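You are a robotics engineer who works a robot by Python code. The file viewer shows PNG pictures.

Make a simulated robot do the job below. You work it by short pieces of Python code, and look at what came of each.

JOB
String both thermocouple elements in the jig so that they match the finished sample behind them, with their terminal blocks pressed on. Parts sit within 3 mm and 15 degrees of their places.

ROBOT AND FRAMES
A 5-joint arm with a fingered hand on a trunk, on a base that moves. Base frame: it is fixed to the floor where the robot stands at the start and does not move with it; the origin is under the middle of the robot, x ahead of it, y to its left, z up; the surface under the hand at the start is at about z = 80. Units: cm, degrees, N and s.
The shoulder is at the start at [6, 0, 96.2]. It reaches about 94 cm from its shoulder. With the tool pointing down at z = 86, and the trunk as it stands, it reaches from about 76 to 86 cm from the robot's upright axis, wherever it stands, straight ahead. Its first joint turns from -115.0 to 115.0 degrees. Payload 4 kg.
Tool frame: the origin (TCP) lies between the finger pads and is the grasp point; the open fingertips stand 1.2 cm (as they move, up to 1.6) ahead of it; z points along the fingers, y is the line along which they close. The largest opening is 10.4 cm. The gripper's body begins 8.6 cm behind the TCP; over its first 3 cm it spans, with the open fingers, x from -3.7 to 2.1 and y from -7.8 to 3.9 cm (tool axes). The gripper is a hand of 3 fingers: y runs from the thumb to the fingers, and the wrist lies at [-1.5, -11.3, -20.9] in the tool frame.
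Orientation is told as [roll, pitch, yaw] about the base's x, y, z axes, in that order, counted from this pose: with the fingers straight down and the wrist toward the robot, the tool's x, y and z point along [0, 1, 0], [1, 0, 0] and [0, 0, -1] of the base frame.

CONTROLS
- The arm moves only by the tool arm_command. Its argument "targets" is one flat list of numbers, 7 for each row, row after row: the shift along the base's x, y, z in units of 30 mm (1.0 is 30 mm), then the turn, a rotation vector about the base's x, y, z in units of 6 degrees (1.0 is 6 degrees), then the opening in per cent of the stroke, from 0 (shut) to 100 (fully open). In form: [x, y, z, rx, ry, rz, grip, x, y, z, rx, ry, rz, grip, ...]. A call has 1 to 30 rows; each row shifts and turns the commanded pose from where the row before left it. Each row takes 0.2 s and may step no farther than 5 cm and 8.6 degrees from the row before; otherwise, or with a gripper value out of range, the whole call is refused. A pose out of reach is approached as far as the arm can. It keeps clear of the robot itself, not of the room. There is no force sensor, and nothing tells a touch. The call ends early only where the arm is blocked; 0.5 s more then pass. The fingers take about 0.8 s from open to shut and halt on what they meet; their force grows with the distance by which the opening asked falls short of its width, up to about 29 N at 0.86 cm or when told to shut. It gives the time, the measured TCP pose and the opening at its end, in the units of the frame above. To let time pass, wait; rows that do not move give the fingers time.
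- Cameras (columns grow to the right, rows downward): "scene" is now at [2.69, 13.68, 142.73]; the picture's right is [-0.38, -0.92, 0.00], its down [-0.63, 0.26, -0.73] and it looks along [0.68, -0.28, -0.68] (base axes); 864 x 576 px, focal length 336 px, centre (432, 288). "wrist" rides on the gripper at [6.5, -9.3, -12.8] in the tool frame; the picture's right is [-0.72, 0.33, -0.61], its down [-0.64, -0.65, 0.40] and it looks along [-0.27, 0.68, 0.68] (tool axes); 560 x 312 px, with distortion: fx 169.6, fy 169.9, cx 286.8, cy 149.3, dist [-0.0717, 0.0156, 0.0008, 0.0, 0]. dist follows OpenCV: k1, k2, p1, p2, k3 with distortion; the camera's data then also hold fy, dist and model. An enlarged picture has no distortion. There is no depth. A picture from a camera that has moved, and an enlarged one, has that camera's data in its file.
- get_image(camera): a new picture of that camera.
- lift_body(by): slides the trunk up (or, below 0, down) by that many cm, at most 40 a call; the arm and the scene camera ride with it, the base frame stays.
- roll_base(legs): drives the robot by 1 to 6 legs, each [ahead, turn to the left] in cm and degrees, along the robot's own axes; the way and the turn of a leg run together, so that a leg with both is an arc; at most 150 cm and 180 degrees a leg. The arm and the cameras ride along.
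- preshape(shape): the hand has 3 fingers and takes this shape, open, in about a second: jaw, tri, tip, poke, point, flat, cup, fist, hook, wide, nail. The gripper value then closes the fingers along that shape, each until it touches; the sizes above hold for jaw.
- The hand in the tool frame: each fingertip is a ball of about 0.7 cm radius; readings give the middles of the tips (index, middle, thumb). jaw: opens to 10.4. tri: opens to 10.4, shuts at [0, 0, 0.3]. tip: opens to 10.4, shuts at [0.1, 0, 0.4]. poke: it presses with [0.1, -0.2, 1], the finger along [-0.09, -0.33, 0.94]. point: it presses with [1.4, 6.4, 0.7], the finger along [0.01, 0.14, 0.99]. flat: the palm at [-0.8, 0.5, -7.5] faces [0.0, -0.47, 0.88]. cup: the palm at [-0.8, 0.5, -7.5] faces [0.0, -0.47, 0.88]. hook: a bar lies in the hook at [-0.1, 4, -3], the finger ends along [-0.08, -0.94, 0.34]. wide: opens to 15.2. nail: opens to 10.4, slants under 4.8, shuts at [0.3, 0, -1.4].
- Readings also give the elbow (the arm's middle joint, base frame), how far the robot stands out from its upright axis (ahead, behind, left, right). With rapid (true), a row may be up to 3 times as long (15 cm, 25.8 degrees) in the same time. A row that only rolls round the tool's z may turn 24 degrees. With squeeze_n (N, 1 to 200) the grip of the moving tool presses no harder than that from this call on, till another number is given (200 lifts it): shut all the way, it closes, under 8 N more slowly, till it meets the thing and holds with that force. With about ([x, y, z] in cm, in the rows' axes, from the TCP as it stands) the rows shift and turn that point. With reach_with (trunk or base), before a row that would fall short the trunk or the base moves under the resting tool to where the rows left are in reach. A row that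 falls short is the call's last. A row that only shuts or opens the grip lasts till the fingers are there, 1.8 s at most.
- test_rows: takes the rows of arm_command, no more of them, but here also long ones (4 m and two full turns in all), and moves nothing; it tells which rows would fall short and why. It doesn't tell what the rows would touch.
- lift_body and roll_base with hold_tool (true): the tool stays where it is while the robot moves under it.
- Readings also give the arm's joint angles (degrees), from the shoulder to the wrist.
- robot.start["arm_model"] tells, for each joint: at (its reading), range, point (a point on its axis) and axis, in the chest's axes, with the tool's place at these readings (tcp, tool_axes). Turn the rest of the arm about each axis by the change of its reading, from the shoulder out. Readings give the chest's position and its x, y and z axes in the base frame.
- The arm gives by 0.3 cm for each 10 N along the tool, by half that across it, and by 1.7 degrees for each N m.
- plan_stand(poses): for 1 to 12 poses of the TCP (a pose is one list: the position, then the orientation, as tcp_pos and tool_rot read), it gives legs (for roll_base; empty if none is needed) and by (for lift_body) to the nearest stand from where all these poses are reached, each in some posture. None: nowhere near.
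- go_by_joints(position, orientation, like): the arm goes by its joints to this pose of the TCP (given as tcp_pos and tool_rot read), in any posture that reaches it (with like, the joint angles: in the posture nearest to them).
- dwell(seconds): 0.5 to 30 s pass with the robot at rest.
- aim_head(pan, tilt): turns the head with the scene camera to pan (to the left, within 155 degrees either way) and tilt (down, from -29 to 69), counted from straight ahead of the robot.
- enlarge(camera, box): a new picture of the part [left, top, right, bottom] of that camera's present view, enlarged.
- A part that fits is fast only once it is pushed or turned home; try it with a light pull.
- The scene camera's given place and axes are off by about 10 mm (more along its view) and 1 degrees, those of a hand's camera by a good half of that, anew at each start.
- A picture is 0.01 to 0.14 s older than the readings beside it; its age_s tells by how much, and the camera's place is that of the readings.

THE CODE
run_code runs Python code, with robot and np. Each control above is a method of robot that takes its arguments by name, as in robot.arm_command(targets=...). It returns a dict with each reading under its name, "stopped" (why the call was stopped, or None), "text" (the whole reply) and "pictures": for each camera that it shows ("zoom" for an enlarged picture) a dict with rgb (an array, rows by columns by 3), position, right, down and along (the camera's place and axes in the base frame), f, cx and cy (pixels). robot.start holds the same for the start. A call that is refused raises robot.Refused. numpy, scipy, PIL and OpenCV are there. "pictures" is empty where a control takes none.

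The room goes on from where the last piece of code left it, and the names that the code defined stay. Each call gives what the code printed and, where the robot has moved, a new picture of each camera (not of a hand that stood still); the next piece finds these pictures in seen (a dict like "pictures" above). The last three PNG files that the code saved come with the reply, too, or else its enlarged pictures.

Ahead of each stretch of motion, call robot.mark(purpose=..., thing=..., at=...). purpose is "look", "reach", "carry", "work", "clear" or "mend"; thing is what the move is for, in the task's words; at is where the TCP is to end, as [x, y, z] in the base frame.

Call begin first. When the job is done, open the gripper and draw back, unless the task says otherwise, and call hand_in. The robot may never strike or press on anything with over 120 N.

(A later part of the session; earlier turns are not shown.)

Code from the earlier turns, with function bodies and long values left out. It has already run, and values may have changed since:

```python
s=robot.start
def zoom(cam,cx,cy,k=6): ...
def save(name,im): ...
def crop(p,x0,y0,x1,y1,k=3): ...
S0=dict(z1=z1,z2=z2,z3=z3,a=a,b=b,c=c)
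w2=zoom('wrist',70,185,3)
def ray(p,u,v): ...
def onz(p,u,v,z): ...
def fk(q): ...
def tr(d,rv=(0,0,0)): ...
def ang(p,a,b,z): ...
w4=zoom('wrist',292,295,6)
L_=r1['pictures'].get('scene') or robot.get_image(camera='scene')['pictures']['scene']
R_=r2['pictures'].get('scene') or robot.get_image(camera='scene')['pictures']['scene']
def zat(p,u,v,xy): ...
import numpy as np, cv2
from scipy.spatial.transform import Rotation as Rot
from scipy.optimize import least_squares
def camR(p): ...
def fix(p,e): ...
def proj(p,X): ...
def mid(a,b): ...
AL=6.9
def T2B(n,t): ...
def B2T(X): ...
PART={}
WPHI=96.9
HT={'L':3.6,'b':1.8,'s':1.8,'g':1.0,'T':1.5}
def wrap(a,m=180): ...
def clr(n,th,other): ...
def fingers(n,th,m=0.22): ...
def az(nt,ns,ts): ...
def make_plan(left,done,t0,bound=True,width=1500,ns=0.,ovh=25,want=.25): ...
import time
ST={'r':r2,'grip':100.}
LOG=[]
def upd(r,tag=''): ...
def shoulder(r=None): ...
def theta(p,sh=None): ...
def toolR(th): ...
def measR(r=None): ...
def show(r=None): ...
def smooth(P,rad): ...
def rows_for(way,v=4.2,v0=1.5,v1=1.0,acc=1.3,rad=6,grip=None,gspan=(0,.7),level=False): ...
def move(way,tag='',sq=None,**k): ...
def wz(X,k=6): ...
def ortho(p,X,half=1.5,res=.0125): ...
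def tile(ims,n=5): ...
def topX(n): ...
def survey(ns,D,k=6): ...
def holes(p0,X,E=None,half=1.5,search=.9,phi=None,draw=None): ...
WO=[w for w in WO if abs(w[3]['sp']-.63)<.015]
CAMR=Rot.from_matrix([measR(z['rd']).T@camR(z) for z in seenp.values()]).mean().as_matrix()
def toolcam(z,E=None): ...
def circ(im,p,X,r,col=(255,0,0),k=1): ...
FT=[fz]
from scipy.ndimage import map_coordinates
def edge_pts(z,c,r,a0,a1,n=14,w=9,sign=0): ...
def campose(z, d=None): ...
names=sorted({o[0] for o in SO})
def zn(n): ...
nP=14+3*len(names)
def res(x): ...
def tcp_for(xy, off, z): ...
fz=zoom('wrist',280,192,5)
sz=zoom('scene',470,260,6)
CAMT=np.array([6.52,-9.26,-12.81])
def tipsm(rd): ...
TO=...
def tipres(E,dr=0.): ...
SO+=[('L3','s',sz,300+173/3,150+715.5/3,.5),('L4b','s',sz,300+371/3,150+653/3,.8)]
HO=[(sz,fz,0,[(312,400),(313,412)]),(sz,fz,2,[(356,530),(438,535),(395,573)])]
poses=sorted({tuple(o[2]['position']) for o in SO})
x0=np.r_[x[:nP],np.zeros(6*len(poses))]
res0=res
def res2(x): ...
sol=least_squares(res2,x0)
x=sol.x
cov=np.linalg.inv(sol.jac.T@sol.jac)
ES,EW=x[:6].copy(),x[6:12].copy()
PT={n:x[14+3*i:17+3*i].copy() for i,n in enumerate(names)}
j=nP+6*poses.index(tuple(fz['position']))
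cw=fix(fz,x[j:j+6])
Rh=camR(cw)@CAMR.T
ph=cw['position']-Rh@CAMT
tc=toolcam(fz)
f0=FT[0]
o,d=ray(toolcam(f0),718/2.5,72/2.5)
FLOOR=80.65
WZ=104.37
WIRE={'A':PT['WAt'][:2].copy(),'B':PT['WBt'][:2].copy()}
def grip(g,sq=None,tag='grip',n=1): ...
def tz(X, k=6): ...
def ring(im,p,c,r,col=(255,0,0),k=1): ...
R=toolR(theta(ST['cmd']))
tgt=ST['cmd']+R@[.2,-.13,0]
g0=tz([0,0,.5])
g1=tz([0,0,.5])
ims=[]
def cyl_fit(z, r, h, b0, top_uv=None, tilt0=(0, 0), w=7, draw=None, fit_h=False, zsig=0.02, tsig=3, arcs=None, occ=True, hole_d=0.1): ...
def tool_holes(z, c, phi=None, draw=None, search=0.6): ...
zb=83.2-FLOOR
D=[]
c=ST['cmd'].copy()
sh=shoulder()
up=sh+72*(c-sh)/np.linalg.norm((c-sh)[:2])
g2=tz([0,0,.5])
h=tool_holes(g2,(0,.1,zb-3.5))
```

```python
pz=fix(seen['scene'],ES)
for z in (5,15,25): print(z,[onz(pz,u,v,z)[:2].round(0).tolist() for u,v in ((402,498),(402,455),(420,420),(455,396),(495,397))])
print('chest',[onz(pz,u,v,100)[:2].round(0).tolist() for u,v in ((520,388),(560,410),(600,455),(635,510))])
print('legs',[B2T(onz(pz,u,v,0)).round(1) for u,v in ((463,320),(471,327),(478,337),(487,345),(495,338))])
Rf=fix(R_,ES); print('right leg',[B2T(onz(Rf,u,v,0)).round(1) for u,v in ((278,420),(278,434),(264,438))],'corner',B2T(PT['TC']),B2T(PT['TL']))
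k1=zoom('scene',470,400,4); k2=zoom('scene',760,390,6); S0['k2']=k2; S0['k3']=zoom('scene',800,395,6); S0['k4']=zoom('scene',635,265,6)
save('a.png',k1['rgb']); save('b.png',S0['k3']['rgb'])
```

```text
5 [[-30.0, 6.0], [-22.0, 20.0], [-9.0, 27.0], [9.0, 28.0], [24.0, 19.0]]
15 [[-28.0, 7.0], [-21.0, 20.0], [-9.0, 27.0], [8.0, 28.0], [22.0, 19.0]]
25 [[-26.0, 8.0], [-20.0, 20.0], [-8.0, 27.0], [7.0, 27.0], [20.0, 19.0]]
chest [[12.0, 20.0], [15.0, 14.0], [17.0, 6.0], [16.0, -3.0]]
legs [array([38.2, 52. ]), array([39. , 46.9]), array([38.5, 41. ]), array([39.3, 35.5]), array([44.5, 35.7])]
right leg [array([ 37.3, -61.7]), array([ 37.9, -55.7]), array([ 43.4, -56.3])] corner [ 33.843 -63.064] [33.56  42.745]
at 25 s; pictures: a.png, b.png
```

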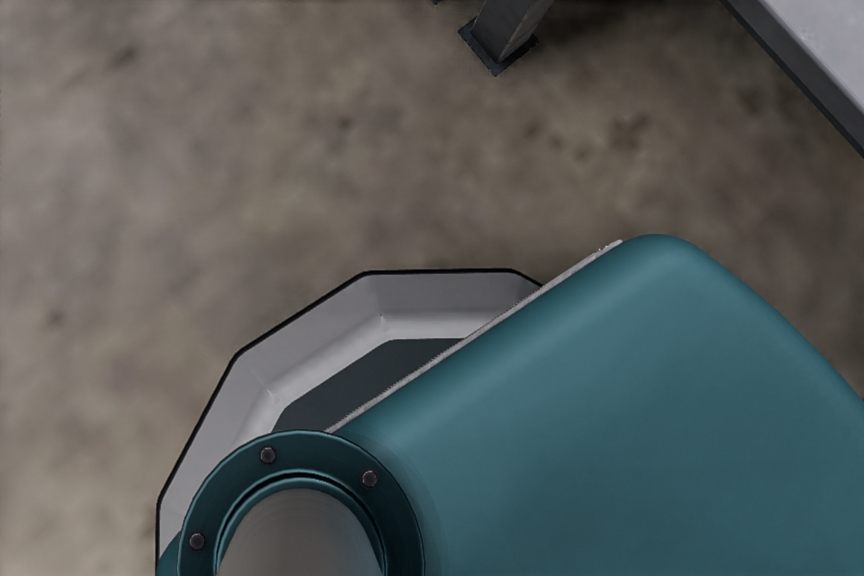

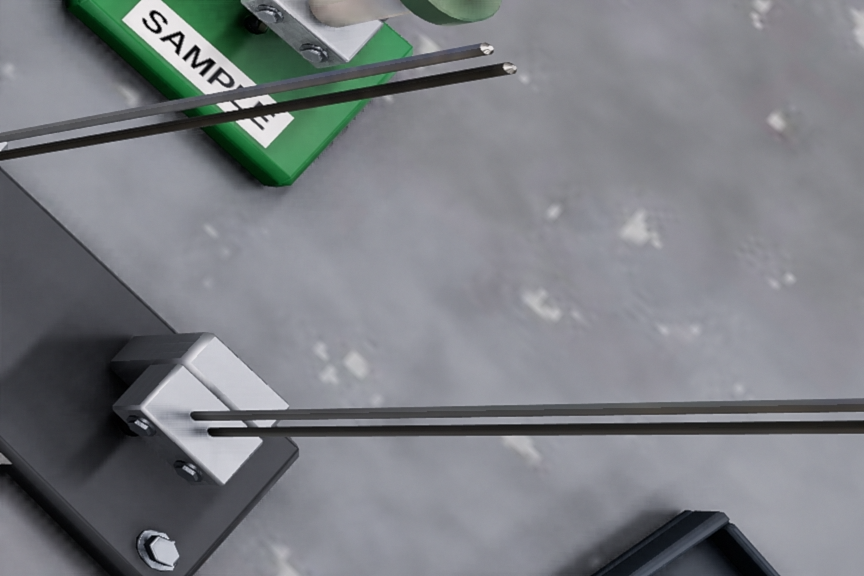

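```python
print('easel foot',[B2T(onz(pz,u,v,80)).round(0) for u,v in ((520,118),(437,55),(560,92))],'box',B2T(onz(pz,682,168,80)).round(0))
def tri2(obs):
    A=np.zeros((3,3));b=np.zeros(3)
    for p,u,v in obs:
        o,d=ray(p,u,v); M=np.eye(3)-np.outer(d,d); A+=M; b+=M@o
    return np.linalg.solve(A,b)
Lf=fix(L_,ES); X=tri2([(Lf,747,284),(pz,520,118)]); print(X,B2T(X))
for z in (100,105,110): print(z,B2T(onz(Lf,766,97,z)))
def base_pose(r=None):
    r=r or ST['r']; a=r['chest axes'][0]; return np.array([r['chest position'][0],r['chest position'][1],np.degrees(np.arctan2(a[1],a[0]))])
def leg_path(b,legs,n=12):
    out=[np.array(b,float)]
    for a,t in legs:
        x_,y_,h=out[-1]
        for u in np.linspace(0,1,n+1)[1:]:
            ch=a*u*np.sinc(np.radians(t*u)/2/np.pi); hm=np.radians(h+t*u/2); out.append(np.array([x_+ch*np.cos(hm),y_+ch*np.sin(hm),h+t*u]))
    return np.array(out)
def ride(p,b0,b1):
    a=np.radians(b1[2]-b0[2]); d=np.array(p[:2])-b0[:2]
    return np.array([b1[0]+d[0]*np.cos(a)-d[1]*np.sin(a),b1[1]+d[0]*np.sin(a)+d[1]*np.cos(a),p[2]])
def stand_for(P,th,D,h):
    t=np.radians(th); hh=np.radians(h)
    return np.array([P[0]-D*np.cos(t)+1.5*np.sin(t)-6*np.cos(hh),P[1]-D*np.sin(t)-1.5*np.cos(t)-6*np.sin(hh),h])
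b0=base_pose(); b1=stand_for(WIRE['B'],51.9,72,76.9); d=b1[:2]-b0[:2]; hd=np.degrees(np.arctan2(-d[1],-d[0]))
legs=[[0,hd-b0[2]],[-np.linalg.norm(d),0],[0,b1[2]-hd]]; print(b0,b1,legs)
for b in leg_path(b0,legs,4): print(B2T(b).round(1),round(b[2]-AL),B2T(ride(ST['cmd'],b0,b)).round(0))
```

```text
easel foot [array([75., 77.]), array([ 73., 117.]), array([93., 77.])] box [98. 33.]
[69.352 89.306 75.457] [79.579 80.327]
100 [103.962 135.074]
105 [ 91.559 122.457]
110 [ 79.156 109.84 ]
[-0.01 -0.08  0.  ] [  8.366 -73.313  76.9  ] [[0, np.float64(96.52497396678864)], [np.float64(-73.71003076043291), 0], [0, np.float64(-19.62497396678863)]]
[-0.  -0.1] -7 [ 62. -46.]
[-0.  -0.1] 17 [ 75. -17.]
[-0.  -0.1] 41 [76. 16.]
[-0.  -0.1] 65 [62. 45.]
[-0.  -0.1] 90 [38. 67.]
[ -0.1 -18.5] 90 [38. 48.]
[ -0.3 -36.9] 90 [38. 30.]
[ -0.4 -55.4] 90 [38. 12.]
[ -0.5 -73.8] 90 [38. -7.]
[ -0.5 -73.8] 85 [ 44. -10.]
[ -0.5 -73.8] 80 [ 49. -14.]
[ -0.5 -73.8] 75 [ 54. -19.]
[ -0.5 -73.8] 70 [ 58. -24.]
at 25 s; pictures: none, as the robot has not moved
```

```python
def drive(legs,tag='drive'):
    b0=base_pose(); p0=ST['cmd'].copy(); t0=ST['r']['clock']
    r=upd(robot.roll_base(legs=[[float(a),float(t)] for a,t in legs]),tag); b1=base_pose()
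    pr=ride(p0,b0,b1); ST['cmd']=np.r_[(pr[:2]+np.array(r['tcp_pos'][:2]))/2,pr[2]]
    print('drive',np.round(legs,1).tolist(),'%.1f s'%(r['clock']-t0),'aim',leg_path(b0,legs)[-1].round(1),'got',b1.round(2),'ride',pr.round(2),r['tcp_pos'])
    if r.get('stopped'): print(r['text']); raise RuntimeError('base stopped')
    return r
upd(robot.aim_head(pan=-70,tilt=45))
robot.mark(purpose='carry',thing='long white bead to the right wire pair',at=[53,-9.9,108])
r=drive(legs); show(); print(r['text'][:300])
```

```text
drive [[0.0, 96.5], [-73.7, 0.0], [0.0, -19.6]] 9.2 s aim [  8.4 -73.3  76.9] got [  7.37 -70.9   75.37] ride [ 61.13 -15.55 112.  ] [59.89, -17.01, 112.01]
t 36.3 tcp [59.89, -17.01, 112.01] [-0.6, -0.1, 41.9] cmd [ 60.51 -16.28 112.  ] th 42.1 gap 0.81 tips [[0.95, 1.16, 0.36], [-0.85, 0.99, 0.42], [0.1, -1.05, 0.33]] q [33.4, 36.4, 0.0, 68.5, 0.0, 37.0, 0.1] base [6.67, -73.54, 75.3] chest [7.37, -70.9, 114.65]
clock: 36.3
tcp_pos: [59.89, -17.01, 112.01]
tool_rot: [-0.6, -0.1, 41.9]
finger_gap: 0.81
shape: tri
fingertips: [[0.95, 1.16, 0.36], [-0.85, 0.99, 0.42], [0.1, -1.05, 0.33]]
joint angles: [33.4, 36.4, 0.0, 68.5, 0.0, 37.0, 0.1]
elbow: [25.7, -52.26, 139.34]
trunk travel left (down, up): [-65.5, 33
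at 36 s; pictures: scene, wrist
```

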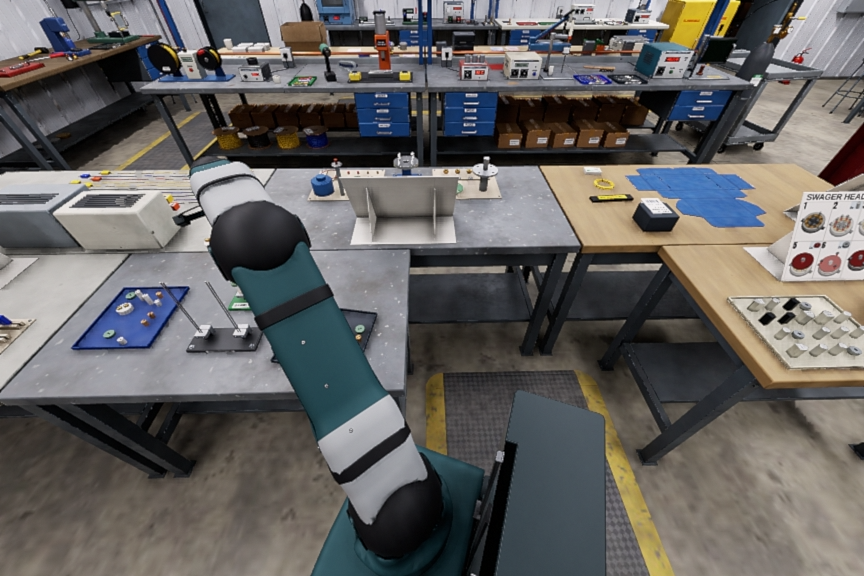

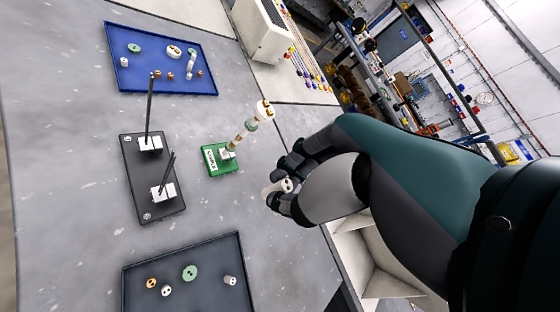

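```python
print(r['text'][280:])
print(robot.test_rows(targets=[0,0,0,0,0,0,0])['text'])
def chest(r=None):
    r=r or ST['r']; M=np.array(r['chest axes']).T; u,_,vt=np.linalg.svd(M); return np.array(r['chest position']),u@vt
def fkw(q,r=None):
    c,M=chest(r); p,R,_=fk(q); return c+M@p,M@R
def eul(R): return Rot.from_matrix(R@toolR(0).T).as_euler('xyz',degrees=True)
p,R=fkw(r['joint angles']); print(p,eul(R)); print([ (p+R@t).round(2) for t in r['fingertips']])
for tag,rd in LOG[:-1]:
    p,R=fkw(rd['joint angles'],rd); print(tag,(np.array(rd['tcp_pos'])-p).round(2),(np.array(rd['tool_rot'])-eul(R)).round(2),(rd['cmd']-p).round(2) if 'cmd' in rd else '')
```

```text
own, up): [-65.5, 33.5]
robot x, y, heading: [6.67, -73.54, 75.3]
stands out: [72.3, 28.5, 32.6, 41.4]
chest position: [7.37, -70.9, 114.65]
chest axes: [[0.2525, 0.9673, -0.0233], [-0.9676, 0.2526, -0.0004], [0.0055, 0.0227, 0.9997]]
head pan, tilt: [-69.9, 45.0]
every row is in reach
fingertips at the last pose, as now bent (base frame): [[60.7, -16.7, 111.5], [61.8, -18.1, 111.5], [59.6, -18.8, 111.6]]
[ 60.006 -17.119 112.033] [-0.693  0.009 41.891]
[array([ 60.24, -15.64, 111.66]), array([ 61.31, -17.09, 111.62]), array([ 59.16, -17.75, 111.7 ])]
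 [0.08 0.02 0.15] [-0.04  0.09  0.02] 
 [0.04 0.08 0.01] [-0.04  0.09  0.02] 
 [-0.04  0.14  0.02] [-0.04 -0.01  0.02] 
L4a [-0.01 -0.06 -0.05] [-0.07  0.09  0.09] [-0.11  0.16 -0.17]
L4b [-0.05  0.15 -0.17] [ 0.   -0.01  0.01] [-0.02  0.09 -0.13]
L4c [ 0.05  0.03 -0.02] [-0.   -0.11  0.11] [-0.02  0.15 -0.07]
L4d [-0.02  0.13 -0.08] [ 0.04 -0.01 -0.01] [-0.05  0.12 -0.13]
grip [-0.02  0.15 -0.08] [ 0.04 -0.01 -0.01] 
L4up [ 0.    0.26 -0.03] [-0.02 -0.01  0.07] [-0.04  0.19 -0.01]
 [ 0.02  0.24 -0.01] [-0.02 -0.01  0.07] 
 [ 0.02  0.25 -0.01] [-0.02 -0.01  0.07]
at 36 s; pictures: scene, wrist
```

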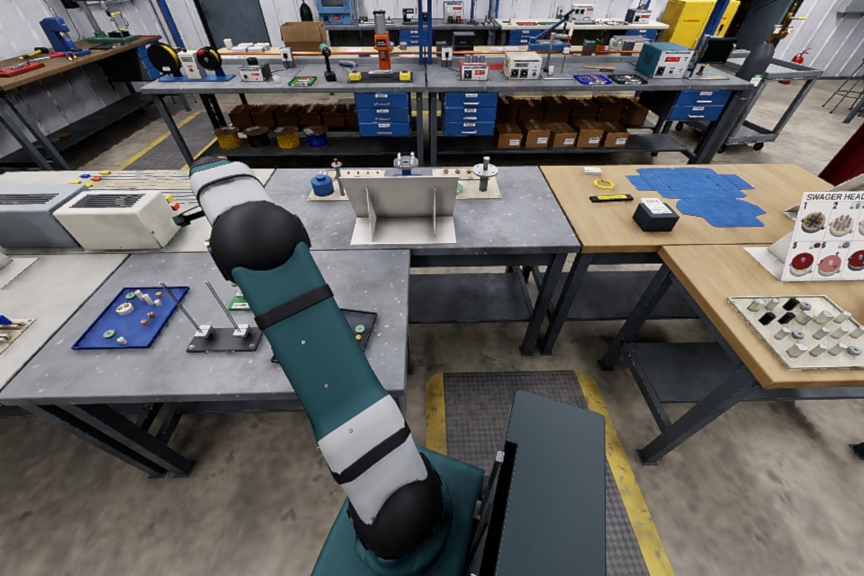

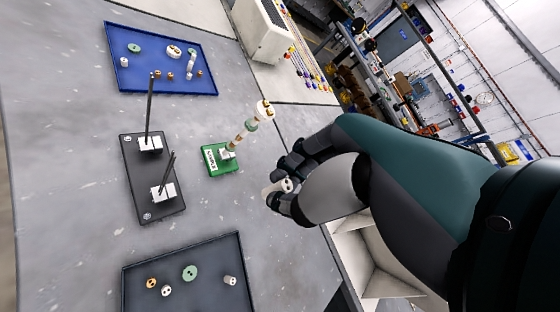

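```python
def base_pose(r=None):
    r=r or ST['r']; a=r['chest axes'][0]; zc=np.array(r['chest axes'][2]); h=np.degrees(np.arctan2(a[1],a[0]))
    c=np.array(r['chest position']); b=np.array(r['robot x, y, heading'][:2])
    return np.r_[.5*b+.5*(c[:2]-zc[:2]*c[2]),h]
def shoulder(r=None):
    b=base_pose(r); h=np.radians(b[2]); return np.array([b[0]+6*np.cos(h),b[1]+6*np.sin(h),114.2])
def hand(z=None):
    # best guess of the hand's true pose from the readings (and a wrist picture's own pose)
    rd=ST['r'] if z is None else z['rd']; p,R=fkw(rd['joint angles'],rd); Ps=[np.array(rd['tcp_pos']),p]; Rs=[measR(rd),R]; w=[1,.4]
    if z is not None: Rh=camR(z)@CAMR.T; Ps.append(z['position']-Rh@CAMT); Rs.append(Rh); w.append(1)
    return np.average(Ps,0,w),Rot.from_matrix(Rs).mean().as_matrix()
def wcam(z,E=None,pose=None):
    p,R=hand(z) if pose is None else pose; q=toolcam(z,E)
    q['position']=p+R@q['position']
    for k in('right','down','along'): q[k]=R@q[k]
    return q
def wz(X,k=6):
    p,R=hand(); return tz(R.T@(np.array(X)-p),k)
def drive(legs,tag='drive'):
    b0=base_pose(); p0=ST['cmd'].copy(); t0=ST['r']['clock']
    r=upd(robot.roll_base(legs=[[float(a),float(t)] for a,t in legs]),tag); b1=base_pose()
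    ST['cmd']=ride(p0,b0,b1); off=hand()[0]-ST['cmd']; lean=np.degrees(np.arccos(min(1,chest()[1][2,2])))
    print('drive',np.round(legs,1).tolist(),'%.1f s'%(r['clock']-t0),'aim',leg_path(b0,legs)[-1].round(1),'got',b1.round(2),'off',off.round(2),'lean %.2f'%lean)
    if lean<.1: ST['cmd'][:2]+=.5*off[:2]
    if r.get('stopped'): print(r['text']); raise RuntimeError('base stopped')
    return r
def goto(way,**k):
    # way: true TCP places; the standing offset between command and reading is taken off
    off=hand()[0]-ST['cmd']
    if np.linalg.norm(off)<.25: off*=0
    return move([np.array(w)-off for w in way],**k)
def move(way,tag='',sq=None,**k):
    rows,Q=rows_for(way,**k)
    for i in range(0,len(rows),30):
        kw={} if sq is None else dict(squeeze_n=sq)
        r=upd(robot.arm_command(targets=[float(a) for a in rows[i:i+30].ravel()],**kw),tag)
        ST['cmd']=Q[min(i+29,len(Q)-1)].copy(); ST['grip']=float(rows[i:i+30][-1,6])
        if r.get('stopped') or np.linalg.norm(ST['cmd']-r['tcp_pos'])>2.5 or 'short' in r['text']:
            print(r['text']); raise RuntimeError('fell short')
    LOG[-1][1]['cmd']=ST['cmd'].copy()
    return r
ST['cmd']=np.array([60.45,-18.1,111.95])
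tipX=lambda e:np.r_[WIRE[e],WZ]
u1=wz(tipX('B')); u2=wz(tipX('A')); u3=wz(np.r_[WIRE['B'],84.1]); u4=wz(np.r_[WIRE['A'],84.1]); u5=wz(topX('L3'))
goto([np.r_[WIRE['B'],109.5]],v=3,tag='hoverB'); show(); print(hand()[0]-ST['cmd'])
v1=wz(tipX('B')+[0,0,1.5]); v2=wz(tipX('A')); v3=wz(np.r_[WIRE['B'],84.1]); v4=wz(np.r_[WIRE['A'],84.1])
ims=[]
for z,X in ((u1,tipX('B')),(u2,tipX('A')),(u3,np.r_[WIRE['B'],84.1]),(u4,np.r_[WIRE['A'],84.1]),(v1,tipX('B')),(v2,tipX('A')),(v3,np.r_[WIRE['B'],84.1]),(v4,np.r_[WIRE['A'],84.1])):
    im=z['rgb'].copy(); circ(im,wcam(z),X,.05); ims.append(im)
save('a.png',tile(ims,2))
pc=fix(robot.get_image(camera='scene')['pictures']['scene'],ES); sv=zoom('scene',*proj(pc,tipX('B')+[0,0,1])); sv['rd']=LOG[-1][1]; save('b.png',sv['rgb'])
```

```text
t 37.7 tcp [52.97, -10.32, 109.35] [-0.5, -0.3, 49.8] cmd [ 53.5  -10.94 109.43] th 50.9 gap 0.81 tips [[0.95, 1.16, 0.36], [-0.85, 0.99, 0.42], [0.1, -1.05, 0.33]] q [25.5, 37.7, 0.0, 70.5, 0.0, 33.2, 0.1] base [6.67, -73.54, 75.3] chest [7.41, -70.89, 114.65]
[-0.47   0.626 -0.056]
at 38 s; pictures: scene, wrist, a.png, b.png
```

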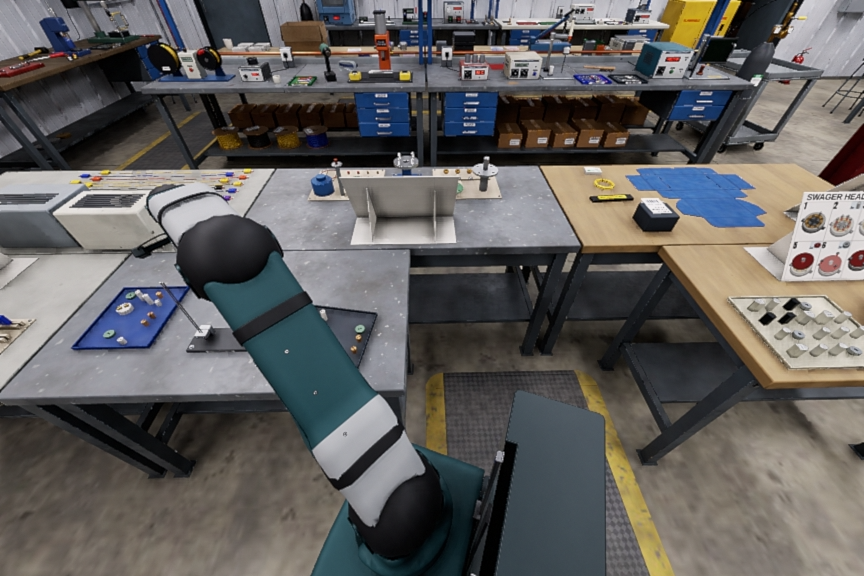

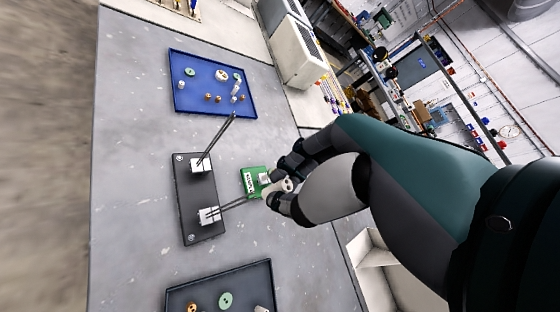

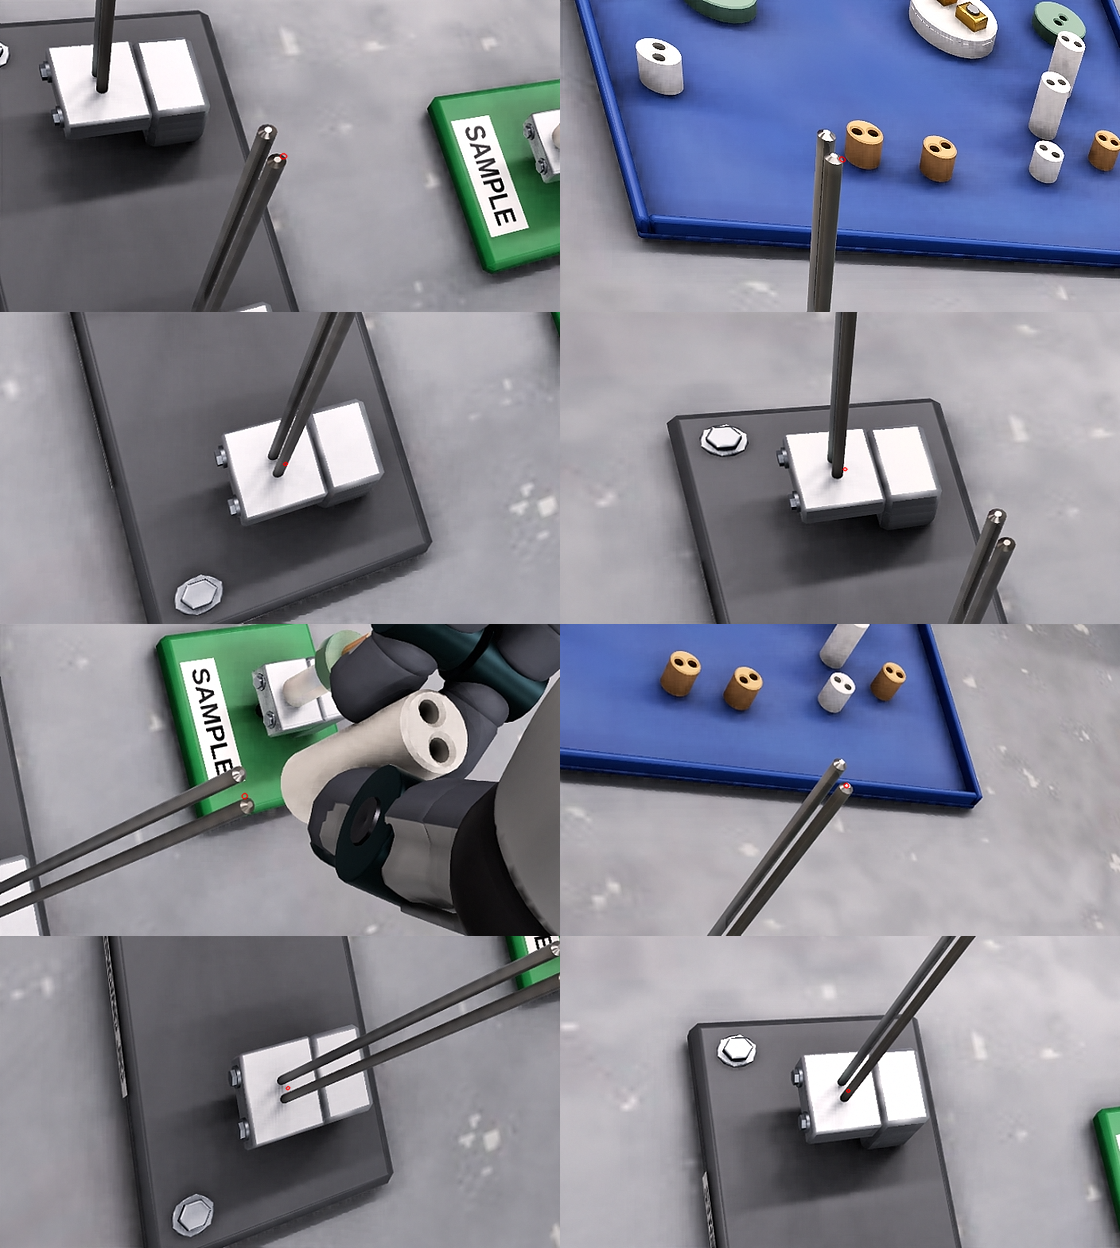

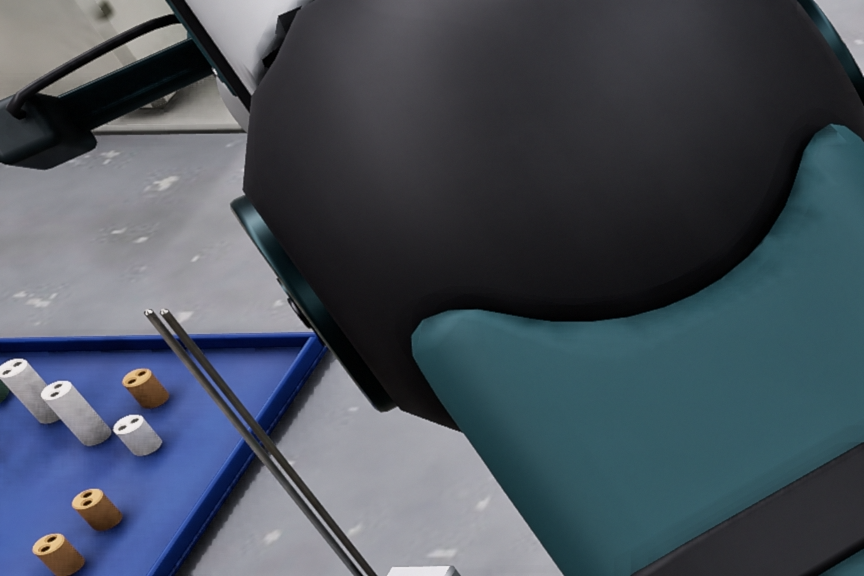

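```python
def gridcrop(z,cx,cy,half=30,k=6,step=10):
    x0,y0=int(cx-half),int(cy-half); im=crop(z,x0,y0,x0+2*half,y0+2*half,k).copy()
    for u in range((x0//step+1)*step,x0+2*half,step):
        cv2.line(im,((u-x0)*k,0),((u-x0)*k,8),(255,255,0),1); cv2.putText(im,str(u),((u-x0)*k-14,20),0,.4,(255,255,0),1)
        for v in range((y0//step+1)*step,y0+2*half,step): cv2.circle(im,((u-x0)*k,(v-y0)*k),1,(255,255,0),-1)
    for v in range((y0//step+1)*step,y0+2*half,step): cv2.putText(im,str(v),(2,(v-y0)*k+4),0,.4,(255,255,0),1)
    return im
save('a.png',tile([gridcrop(u1,272,145),gridcrop(u2,270,146),gridcrop(v1,242,166),gridcrop(v2,282,150),gridcrop(u3,276,152),gridcrop(u4,275,155),gridcrop(v3,283,153),gridcrop(v4,284,155)],4))
```

```text
at 38 s; pictures: a.png
```

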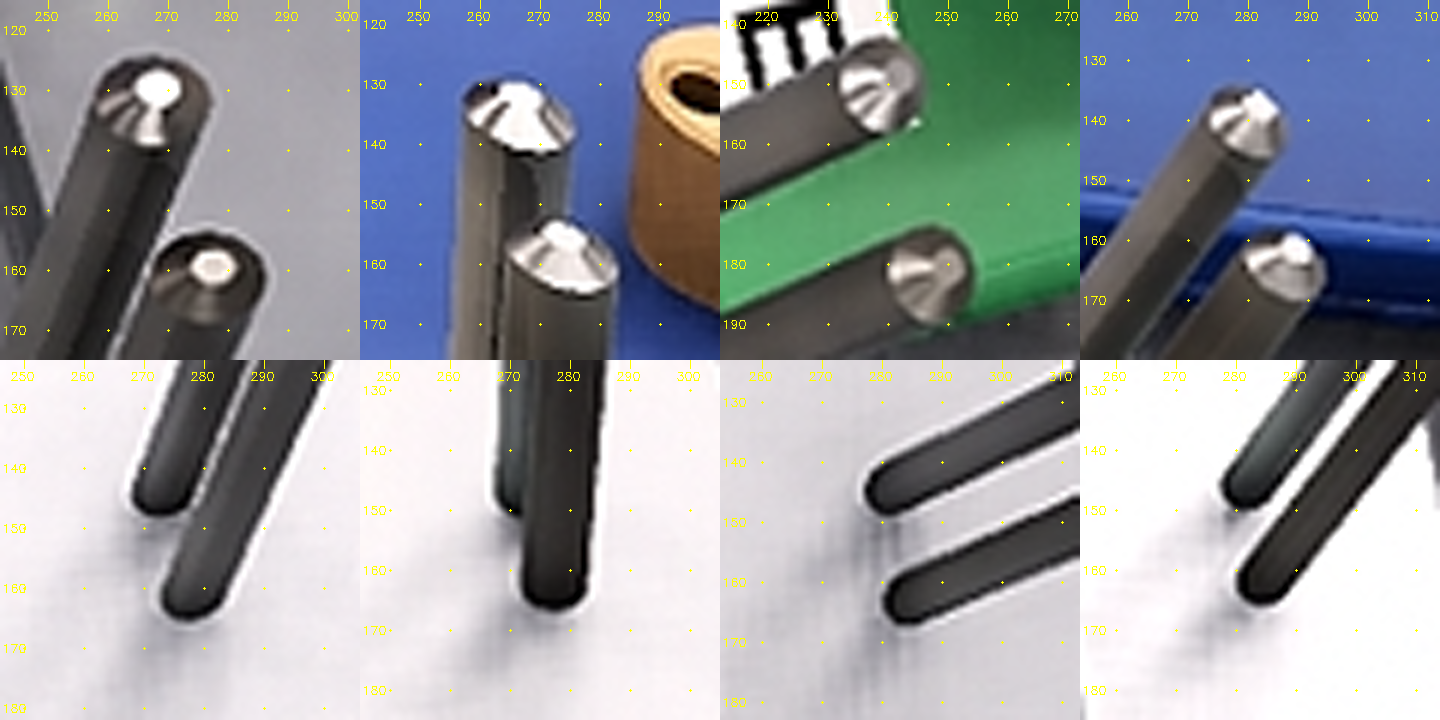

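```python
def pair(z,name,a,b,sg=.5): return (name,z,np.array([a,b],float),sg)
PO=[pair(u1,'Bt',(268.2,129.8),(277.5,159.3)),pair(u2,'At',(266,132),(273.7,155.2)),pair(v1,'Bt',(239.8,149.6),(248.4,181)),pair(v2,'At',(281.6,137),(287.2,161)),
    pair(u3,'Bb',(272.9,143.6),(278,160.6)),pair(u4,'Ab',(272.3,147),(277.3,162.2),.8),pair(v3,'Bb',(281.3,144.4),(284.6,164.4)),pair(v4,'Ab',(281.8,145.8),(284.6,161.5))]
w4['rd']=s; w2['rd']=s
PO+=[pair(z,n,*h['uv2'],.35) for n,z,uv,h in WO]+[pair(g0,'L4',*tool_holes(g0,(0,.1,zb-3.5))['uv2'],.35)]
D=[]
def see(z,n,D=None,add=True,**k):
    h=holes(wcam(z),topX(n),E=False,draw=D,**k); good=abs(h['sp']-.632)<.025 and h['score']>.3
    if good and add: PO.append(pair(z,n,*h['uv2'],.35))
    print(n,h['c'][:2],'d',(h['c'][:2]-PART[n]['p']).round(2),'phi %.1f (%.1f) sp %.3f sc %.2f'%(h['phi'],PART[n]['phi'],h['sp'],h['score']),'' if good else 'BAD'); h['good']=good; return h
see(u5,'L3',D)
for n in ('b2','b3','s1','b1','L2','L1'): see(u2,n,D,phi=PART[n]['phi'])
for n in ('s2','g2','g1','b4','g3'): see(wz(topX(n)),n,D,phi=PART[n]['phi'])
for n in ('L1','L2','s1','b1','b2','b3','g1'): see(w2,n,D,phi=PART[n]['phi'])
save('a.png',tile([cv2.resize(d,(160,160)) for d in D],7))
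SC=[o for o in SO if o[1]=='s' and o[0][0] in 'WLbsg' and o[0][-1]!='b' or (o[0][0]=='W')]
SC+=[('WAt','s',S0['k3'],498,59,1),('WBb','s',S0['k3'],203,424,1),('WAt','s',sv,158,313,1)]
def bundle(moved=()):
    global ES,EW,WZ,WPHI,FLOOR,WB,SP
    ns=sorted({o[0] for o in PO if o[0] in PART}|{o[0] for o in SC if o[0] in PART})
    hk=sorted({o[1]['rd']['clock'] for o in PO}); H0={}
    for o in PO: H0[o[1]['rd']['clock']]=hand(o[1])
    sk=sorted({tuple(o[2]['position']) for o in SC})
    x0=np.r_[ES,EW,0,.632,FLOOR,1.0,1.8,3.6,WIRE['A'],WPHI,WIRE['B'],WPHI,WZ,84.1,np.ravel([[*PART[n]['p'],PART[n]['phi']] for n in ns]),np.zeros(6*len(hk)+6*len(sk))]
    o1=26; o2=o1+3*len(ns); o3=o2+6*len(hk)
    def pt(x,n):
        if n in PART: i=o1+3*ns.index(n); return np.r_[x[i:i+2],x[14]+x[15+{'g':0,'b':1,'s':1,'L':2}[n[0]]]-.1],x[i+2]
        n=n[-2:]; i=18 if n[0]=='A' else 21; return np.r_[x[i:i+2],x[24 if n[1]=='t' else 25]],x[i+2]
    def hp(x,c): j=o2+6*hk.index(c); p,R=H0[c]; return p+x[j:j+3],Rot.from_rotvec(np.radians(x[j+3:j+6])).as_matrix()@R
    def f(x):
        r=list(x[:6]/.8)+list(x[6:12]/.5)+[x[12]/.05,(x[14]-80.5)/.7,(x[15]-1)/.1,(x[16]-1.8)/.15,(x[17]-2*x[16])/.15]+tipres(x[6:12],x[12])
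        HP={c:hp(x,c) for c in hk}; tc=toolcam(w4,x[6:12]); Rc=camR(tc)
        for n,z,uv,sg in PO:
            c,ph=pt(x,n); d=x[13]/2*np.array([np.cos(np.radians(ph)),np.sin(np.radians(ph)),0]); p,R=HP[z['rd']['clock']]
            Y=((np.array([c+d,c-d])-p)@R-tc['position'])@Rc; m=Y[:,:2]/Y[:,2:]*z['f']+[z['cx'],z['cy']]
            if (m[0]-m[1])@(uv[0]-uv[1])<0: m=m[::-1]
            r+=list((m-uv).ravel()/(sg*1.5))
        CS={}
        for n,_,p,u,v,sg in SC:
            j=o3+6*sk.index(tuple(p['position']))
            if id(p) not in CS: CS[id(p)]=fix(p,x[:6]+x[j:j+6])
            r+=list((proj(CS[id(p)],pt(x,n)[0])-(u,v))/(sg*1.5))
        for ps,pw,i,pts in HO:
            p,R=HP[pw['rd']['clock']]; c=p+R@tipsm(pw['rd'])[i]; cs=CS[id(ps)]
            r+=[(np.linalg.norm(np.cross(c-cs['position'],ray(cs,300+u/3,150+v/3)[1]))-.72)/.07 for u,v in pts]
        r+=list((x[o2:o3].reshape(-1,6)/[.05,.05,.05,.06,.06,.06]).ravel())+list((x[o3:].reshape(-1,6)/[.06,.06,.06,.08,.08,.08]).ravel())
        r+=list((x[o1+2:o2:3]-x0[o1+2:o2:3])/5)
        return np.array(r)
    so=least_squares(f,x0,loss='soft_l1',f_scale=2); x=so.x; sd=np.sqrt(np.diag(np.linalg.inv(so.jac.T@so.jac)))
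    print('cost',so.cost,len(so.fun)-len(x),'\nEW',x[6:12],sd[6:12],'\nES',x[:6],'\nsp,floor,h',x[13:18],sd[13:18],'\nwires',x[18:26],sd[18:26]); print('hand corr',x[o2:o3].reshape(-1,6).std(0))
    ES,EW=x[:6].copy(),x[6:12].copy(); SP=x[13]; FLOOR=x[14]; HT.update(g=x[15],b=x[16],s=x[16],L=x[17]); WIRE['A'],WIRE['B']=x[18:20].copy(),x[21:23].copy(); WPHI=(x[20]+x[23])/2; WZ,WB=x[24],x[25]
    for i,n in enumerate(ns): PART[n]['p']=x[o1+3*i:o1+3*i+2].copy(); PART[n]['phi']=x[o1+3*i+2]
    return {c:hp(x,c) for c in hk}
t_=time.time(); HP=bundle(); print(time.time()-t_)
```

```text
L3 [ 62.812 -31.15 ] d [ 0.1  -0.27] phi 70.9 (70.7) sp 0.643 sc 1.30 
b2 [58.435 23.013] d [ 0.02 -0.54] phi 35.5 (35.7) sp 0.634 sc 1.61 
b3 [55.416 22.942] d [ 0.03 -0.51] phi 10.1 (11.0) sp 0.636 sc 1.62 
s1 [63.576 24.378] d [-0.03 -0.59] phi 149.9 (148.1) sp 0.635 sc 1.19 
b1 [66.896 26.22 ] d [-0.02 -0.6 ] phi 166.5 (165.9) sp 0.634 sc 1.52 
L2 [64.051 27.687] d [ 0.02 -0.52] phi 22.1 (22.6) sp 0.639 sc 1.20 
L1 [65.364 31.176] d [-0.05 -0.63] phi 166.1 (163.6) sp 0.637 sc 1.27 
s2 [48.496 25.054] d [ 0.13 -0.49] phi 87.1 (84.1) sp 0.634 sc 1.18 
g2 [50.651 30.9  ] d [ 0.17 -0.65] phi 71.1 (71.5) sp 0.626 sc 1.97 
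g1 [65.997 35.767] d [-0.08 -0.85] phi 56.8 (59.7) sp 0.627 sc 1.85 
b4 [ 55.495 -43.625] d [-0. -0.] phi 0.0 (144.8) sp 0.000 sc 0.00 BAD
g3 [ 59.316 -43.025] d [-0. -0.] phi 0.0 (117.4) sp 0.000 sc 0.00 BAD
L1 [65.337 31.714] d [-0.08 -0.09] phi 166.6 (163.6) sp 0.643 sc 1.71 
L2 [64.004 28.18 ] d [-0.03 -0.03] phi 21.8 (22.6) sp 0.642 sc 1.58 
s1 [63.545 24.906] d [-0.06 -0.07] phi 150.0 (148.1) sp 0.645 sc 1.41 
b1 [66.885 26.766] d [-0.03 -0.05] phi 166.2 (165.9) sp 0.642 sc 1.77 
b2 [58.357 23.509] d [-0.06 -0.04] phi 35.7 (35.7) sp 0.637 sc 2.25 
b3 [55.321 23.434] d [-0.07 -0.02] phi 10.2 (11.0) sp 0.640 sc 2.22 
g1 [66.047 36.493] d [-0.03 -0.13] phi 57.7 (59.7) sp 0.631 sc 2.05 
cost 30.48097571530306 280 
EW [ 0.416 -0.601  0.236 -0.162 -0.011  0.346] [0.036 0.031 0.071 0.059 0.057 0.062] 
ES [ 0.057 -0.958 -1.499  0.322 -0.601  1.1  ] 
sp,floor,h [ 0.639 80.415  0.986  1.863  3.761] [0.004 0.114 0.076 0.076 0.085] 
wires [ 51.511   1.279  96.863  52.745  -9.697  96.841 104.714  84.491] [0.051 0.039 1.303 0.043 0.032 1.142 0.075 0.091]
hand corr [0.041 0.044 0.028 0.019 0.01  0.025]
12.630117416381836
at 38 s; pictures: a.png
```

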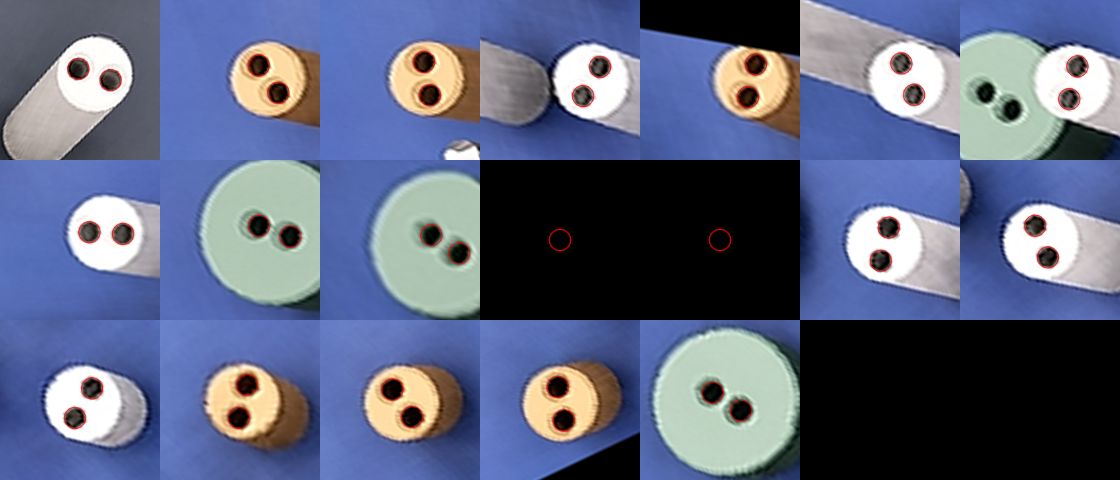

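```python
zb=HP[g0['rd']['clock']][0][2]-FLOOR; print('zb',zb)
D=[]
for z in (g0,g1,g2,v1):
    h=tool_holes(z,(0,.1,zb-HT['L']+.1)); print(h['c'],round(h['phi'],1),round(h['sp'],3),cyl_fit(z,.7,HT['L'],(0,.1,zb),h['uv'],draw=D))
print('free h',cyl_fit(g0,.7,3.7,(0,.1,zb),tool_holes(g0,(0,.1,zb-3.6))['uv'],fit_h=True,tsig=.01))
p,R=HP[v1['rd']['clock']]; print(p,eul(R),'wire in tool',R.T@(tipX('B')-p))
def wire_fit(z,e,draw=None,pose=None,rw=.155,below=3.5):
    # both wires' flanks and rounded ends; tip height is known
    p=wcam(z,pose=pose); g=cv2.GaussianBlur(z['rgb'].astype(np.float32),(0,0),.7)
    def model(x):
        d=SP/2*np.array([np.cos(np.radians(x[2])),np.sin(np.radians(x[2])),0]); P=[];N=[];I=[]
        for i,sg in enumerate((1,-1)):
            c=np.array([x[0],x[1],WZ-.1])+sg*d; e1=p['position']-c; e1[2]=0; e1/=np.linalg.norm(e1); e2=np.array([-e1[1],e1[0],0])
            for sd in (1,-1):
                for u in np.linspace(.15,below,12): P.append(c+sd*rw*e2-[0,0,u]); N.append(sd*e2); I.append((i,0))
            for a in np.radians(np.linspace(-65,65,9)): n=-np.cos(a)*e1+np.sin(a)*e2; P.append(c+rw*n); N.append(n); I.append((i,1))
        return np.array(P),np.array(N),np.array(I),d
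    G=np.sqrt(sum(cv2.Sobel(g[...,c],-1,1,0)**2+cv2.Sobel(g[...,c],-1,0,1)**2 for c in range(3)))/8; G=np.sqrt(np.minimum(G,40)); lum=g.mean(2)
    def vis(x):
        P,N,I,d=model(x); ok=np.ones(len(P),bool); dd=P-p['position']; dd/=np.linalg.norm(dd,axis=1)[:,None]
        for i,sg in enumerate((1,-1)):
            c=np.array([x[0],x[1],0])+sg*d; t=((c[:2]-p['position'][:2])@dd[:,:2].T)/(dd[:,:2]**2).sum(1); Q=p['position']+t[:,None]*dd
            ok&=~((I[:,0]!=i)&(np.linalg.norm(Q[:,:2]-c[:2],axis=1)<rw+.04)&(Q[:,2]<WZ+.15))
        uv=proj(p,P); return ok&(uv>3).all(1)&(uv<[557,309]).all(1)
    x=np.r_[WIRE[e],WPHI]; ok=vis(x); P,N,I,d=model(x); w=np.where(I[:,1]==1,1.5,1)[ok]
    def score(dx,dy,P=P[ok],N=N[ok]):
        uv=proj(p,P+[dx,dy,0]); ui=proj(p,P+[dx,dy,0]-.05*N); fl=I[ok,1]==0
        return (w*map_coordinates(G,[uv[:,1]-.5,uv[:,0]-.5],order=1)).sum()/w.sum()-.02*map_coordinates(lum,[ui[fl,1]-.5,ui[fl,0]-.5],order=1).mean()
    gr=np.arange(-.36,.361,.02); Sx=np.array([[score(a,b) for b in gr] for a in gr]); i,j=np.unravel_index(Sx.argmax(),Sx.shape); x[:2]+=gr[i],gr[j]
    for ww in (2.5,2):
        ok=vis(x); P,N,I,d=model(x); uv=proj(p,P); n2=proj(p,P+.01*N)-uv
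        T=np.where(I[:,1:]==1,np.c_[-N[:,1],N[:,0],0*N[:,0]],[0,0,1.]); t=proj(p,P+.01*T)-uv; n2=np.c_[t[:,1],-t[:,0]]; n2/=np.linalg.norm(n2,axis=1)[:,None]
        ss=np.arange(-ww,ww+.01,.1); Q=uv[:,None]+ss[None,:,None]*n2[:,None]
        pr=np.stack([map_coordinates(g[...,c],[Q[...,1]-.5,Q[...,0]-.5],order=3,mode='nearest') for c in range(3)],-1)
        Gd=np.linalg.norm(np.gradient(pr,axis=1),axis=2)*10; i=Gd.argmax(1); E=Q[np.arange(len(P)),i]; ok&=(Gd.max(1)>5)&(i>0)&(i<len(ss)-1)
        so=least_squares(lambda y:np.r_[((proj(p,model(y)[0])-E)*n2).sum(1)[ok]/.5,(y[2]-WPHI)/.3],x,loss='soft_l1'); x=so.x
    if draw is not None:
        c=proj(p,np.r_[x[:2],WZ]); x0,y0=int(np.clip(c[0]-70,0,440)),int(np.clip(c[1]-50,0,212)); im=crop(z,x0,y0,x0+120,y0+100,3).copy()
        for q in (proj(p,model(x)[0])-[x0,y0])*3: cv2.circle(im,(int(q[0]),int(q[1])),1,(255,0,0),-1)
        draw.append(im)
    return x,int(ok.sum()),int((ok&(I[:,1]==1)).sum()),float(np.sqrt(np.mean(so.fun[:-1]**2))*.5)
D2=[]
for z,e in ((v1,'B'),(u1,'B'),(v2,'A'),(u2,'A')): print(e,WIRE[e],wire_fit(z,e,D2,pose=HP[z['rd']['clock']]))
save('a.png',tile(D2,4)); save('b.png',D[-1])
```

```text
zb 2.84899668845334
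[-0.089  0.257 -0.812] 41.0 0.641 (array([-0.07 ,  0.211,  2.847, -0.287,  0.689,  3.761]), 41, 0.13279075900958381)
[ 0.011  0.175 -0.812] 42.6 0.641 (array([-0.099,  0.122,  2.849,  1.704,  0.848,  3.761]), 32, 0.10702029464034789)
[-0.019  0.263 -0.812] 44.2 0.641 (array([-0.065,  0.068,  2.848,  0.686,  3.11 ,  3.761]), 32, 0.20292302546969587)
[-0.01   0.242 -0.812] 42.8 0.642 (array([ 0.011,  0.104,  2.849, -0.36 ,  2.192,  3.761]), 32, 0.3081845568783494)
free h (array([-0.07 ,  0.224,  2.851,  0.001,  0.   ,  3.804]), 42, 0.18469667472256596)
[ 53.033 -10.188 109.311] [-0.52  -0.339 49.903] wire in tool [0.579 0.163 4.594]
B [52.745 -9.697] (array([52.625, -9.729, 96.645]), 61, 15, 0.6220790334004429)
B [52.745 -9.697] (array([52.757, -9.693, 96.867]), 41, 15, 0.39079025554280344)
A [51.511  1.279] (array([51.47 ,  1.17 , 96.772]), 65, 17, 0.42192708483495706)
A [51.511  1.279] (array([51.513,  1.256, 96.924]), 34, 9, 0.5972944901488054)
at 38 s; pictures: a.png, b.png
```

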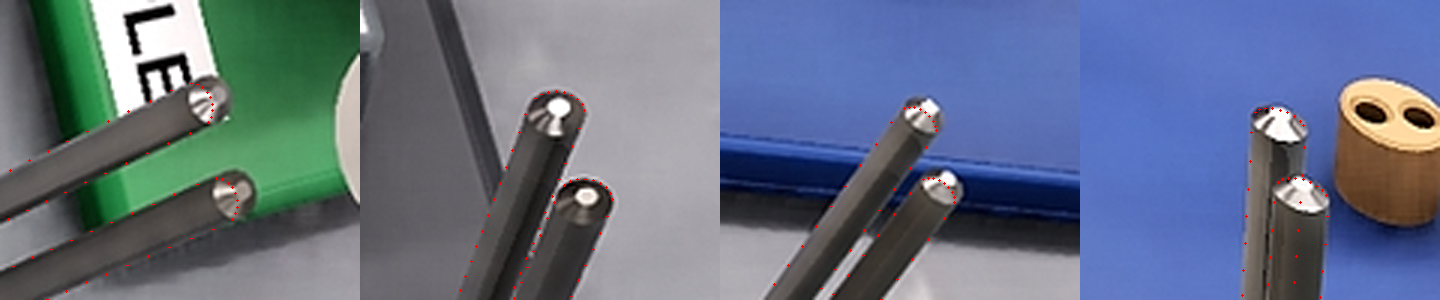

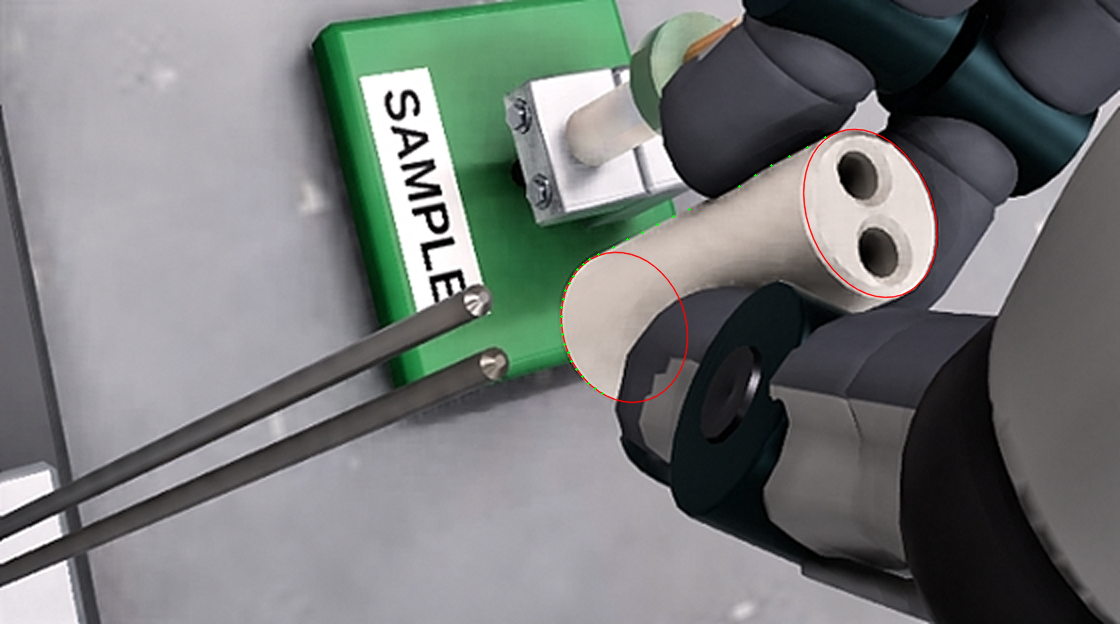

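```python
p,R=HP[v1['rd']['clock']]; bot=p+R@[0.01,.10,zb]; d=tipX('B')+[0,0,.35]-bot; print(d)
c=ST['cmd'].copy(); move([c+d*[1,1,.5],c+d],v=1,v0=.7,v1=.4,rad=.5,tag='nearB'); show()
v5=tz([0,0,2.2]); p,R=hand(v5); print(p,eul(R),p-ST['cmd'])
D=[]; h=tool_holes(v5,(0,.1,zb-HT['L']+.1)); xb=cyl_fit(v5,.7,HT['L'],(0,.1,zb),h['uv'],draw=D); print(h['c'],h['phi'],xb)
print('wire in tool',R.T@(tipX('B')-p))
def wire_marks(im,p,e,k,z=None,col=(255,0,0)):
    d=SP/2*np.array([np.cos(np.radians(WPHI)),np.sin(np.radians(WPHI)),0]); c=tipX(e) if z is None else z
    for sg in(1,-1):
        a=proj(p,c+sg*d)*k; b=proj(p,c+sg*d-[0,0,3])*k; cv2.circle(im,(int(a[0]),int(a[1])),2,col,-1); cv2.line(im,(int(a[0]),int(a[1])),(int(b[0]),int(b[1])),col,1,cv2.LINE_AA)
im=crop(v5,0,0,560,312,3); wire_marks(im,wcam(v5),'B',3); ring(im,toolcam(v5),xb[0][:3],.7,k=3); save('a.png',im[150:750,450:1350])
```

```text
[-0.376  0.412 -1.399]
t 38.6 tcp [52.41, -9.7, 107.86] [-0.5, -0.1, 50.4] cmd [ 53.12 -10.53 108.03] th 51.5 gap 0.81 tips [[0.95, 1.16, 0.36], [-0.85, 0.99, 0.42], [0.1, -1.05, 0.33]] q [24.9, 38.6, 0.0, 71.3, 0.0, 31.8, 0.0] base [6.67, -73.53, 75.3] chest [7.4, -70.88, 114.65]
[ 52.494  -9.745 107.904] [-0.582 -0.063 50.421] [-0.629  0.786 -0.131]
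[-0.013  0.239 -0.812] 42.82466811360724 (array([ 0.01 ,  0.1  ,  2.848, -0.377,  2.199,  3.761]), 31, 0.2825878619306923)
wire in tool [-0.13   0.193  3.192]
at 39 s; pictures: scene, wrist, a.png
```

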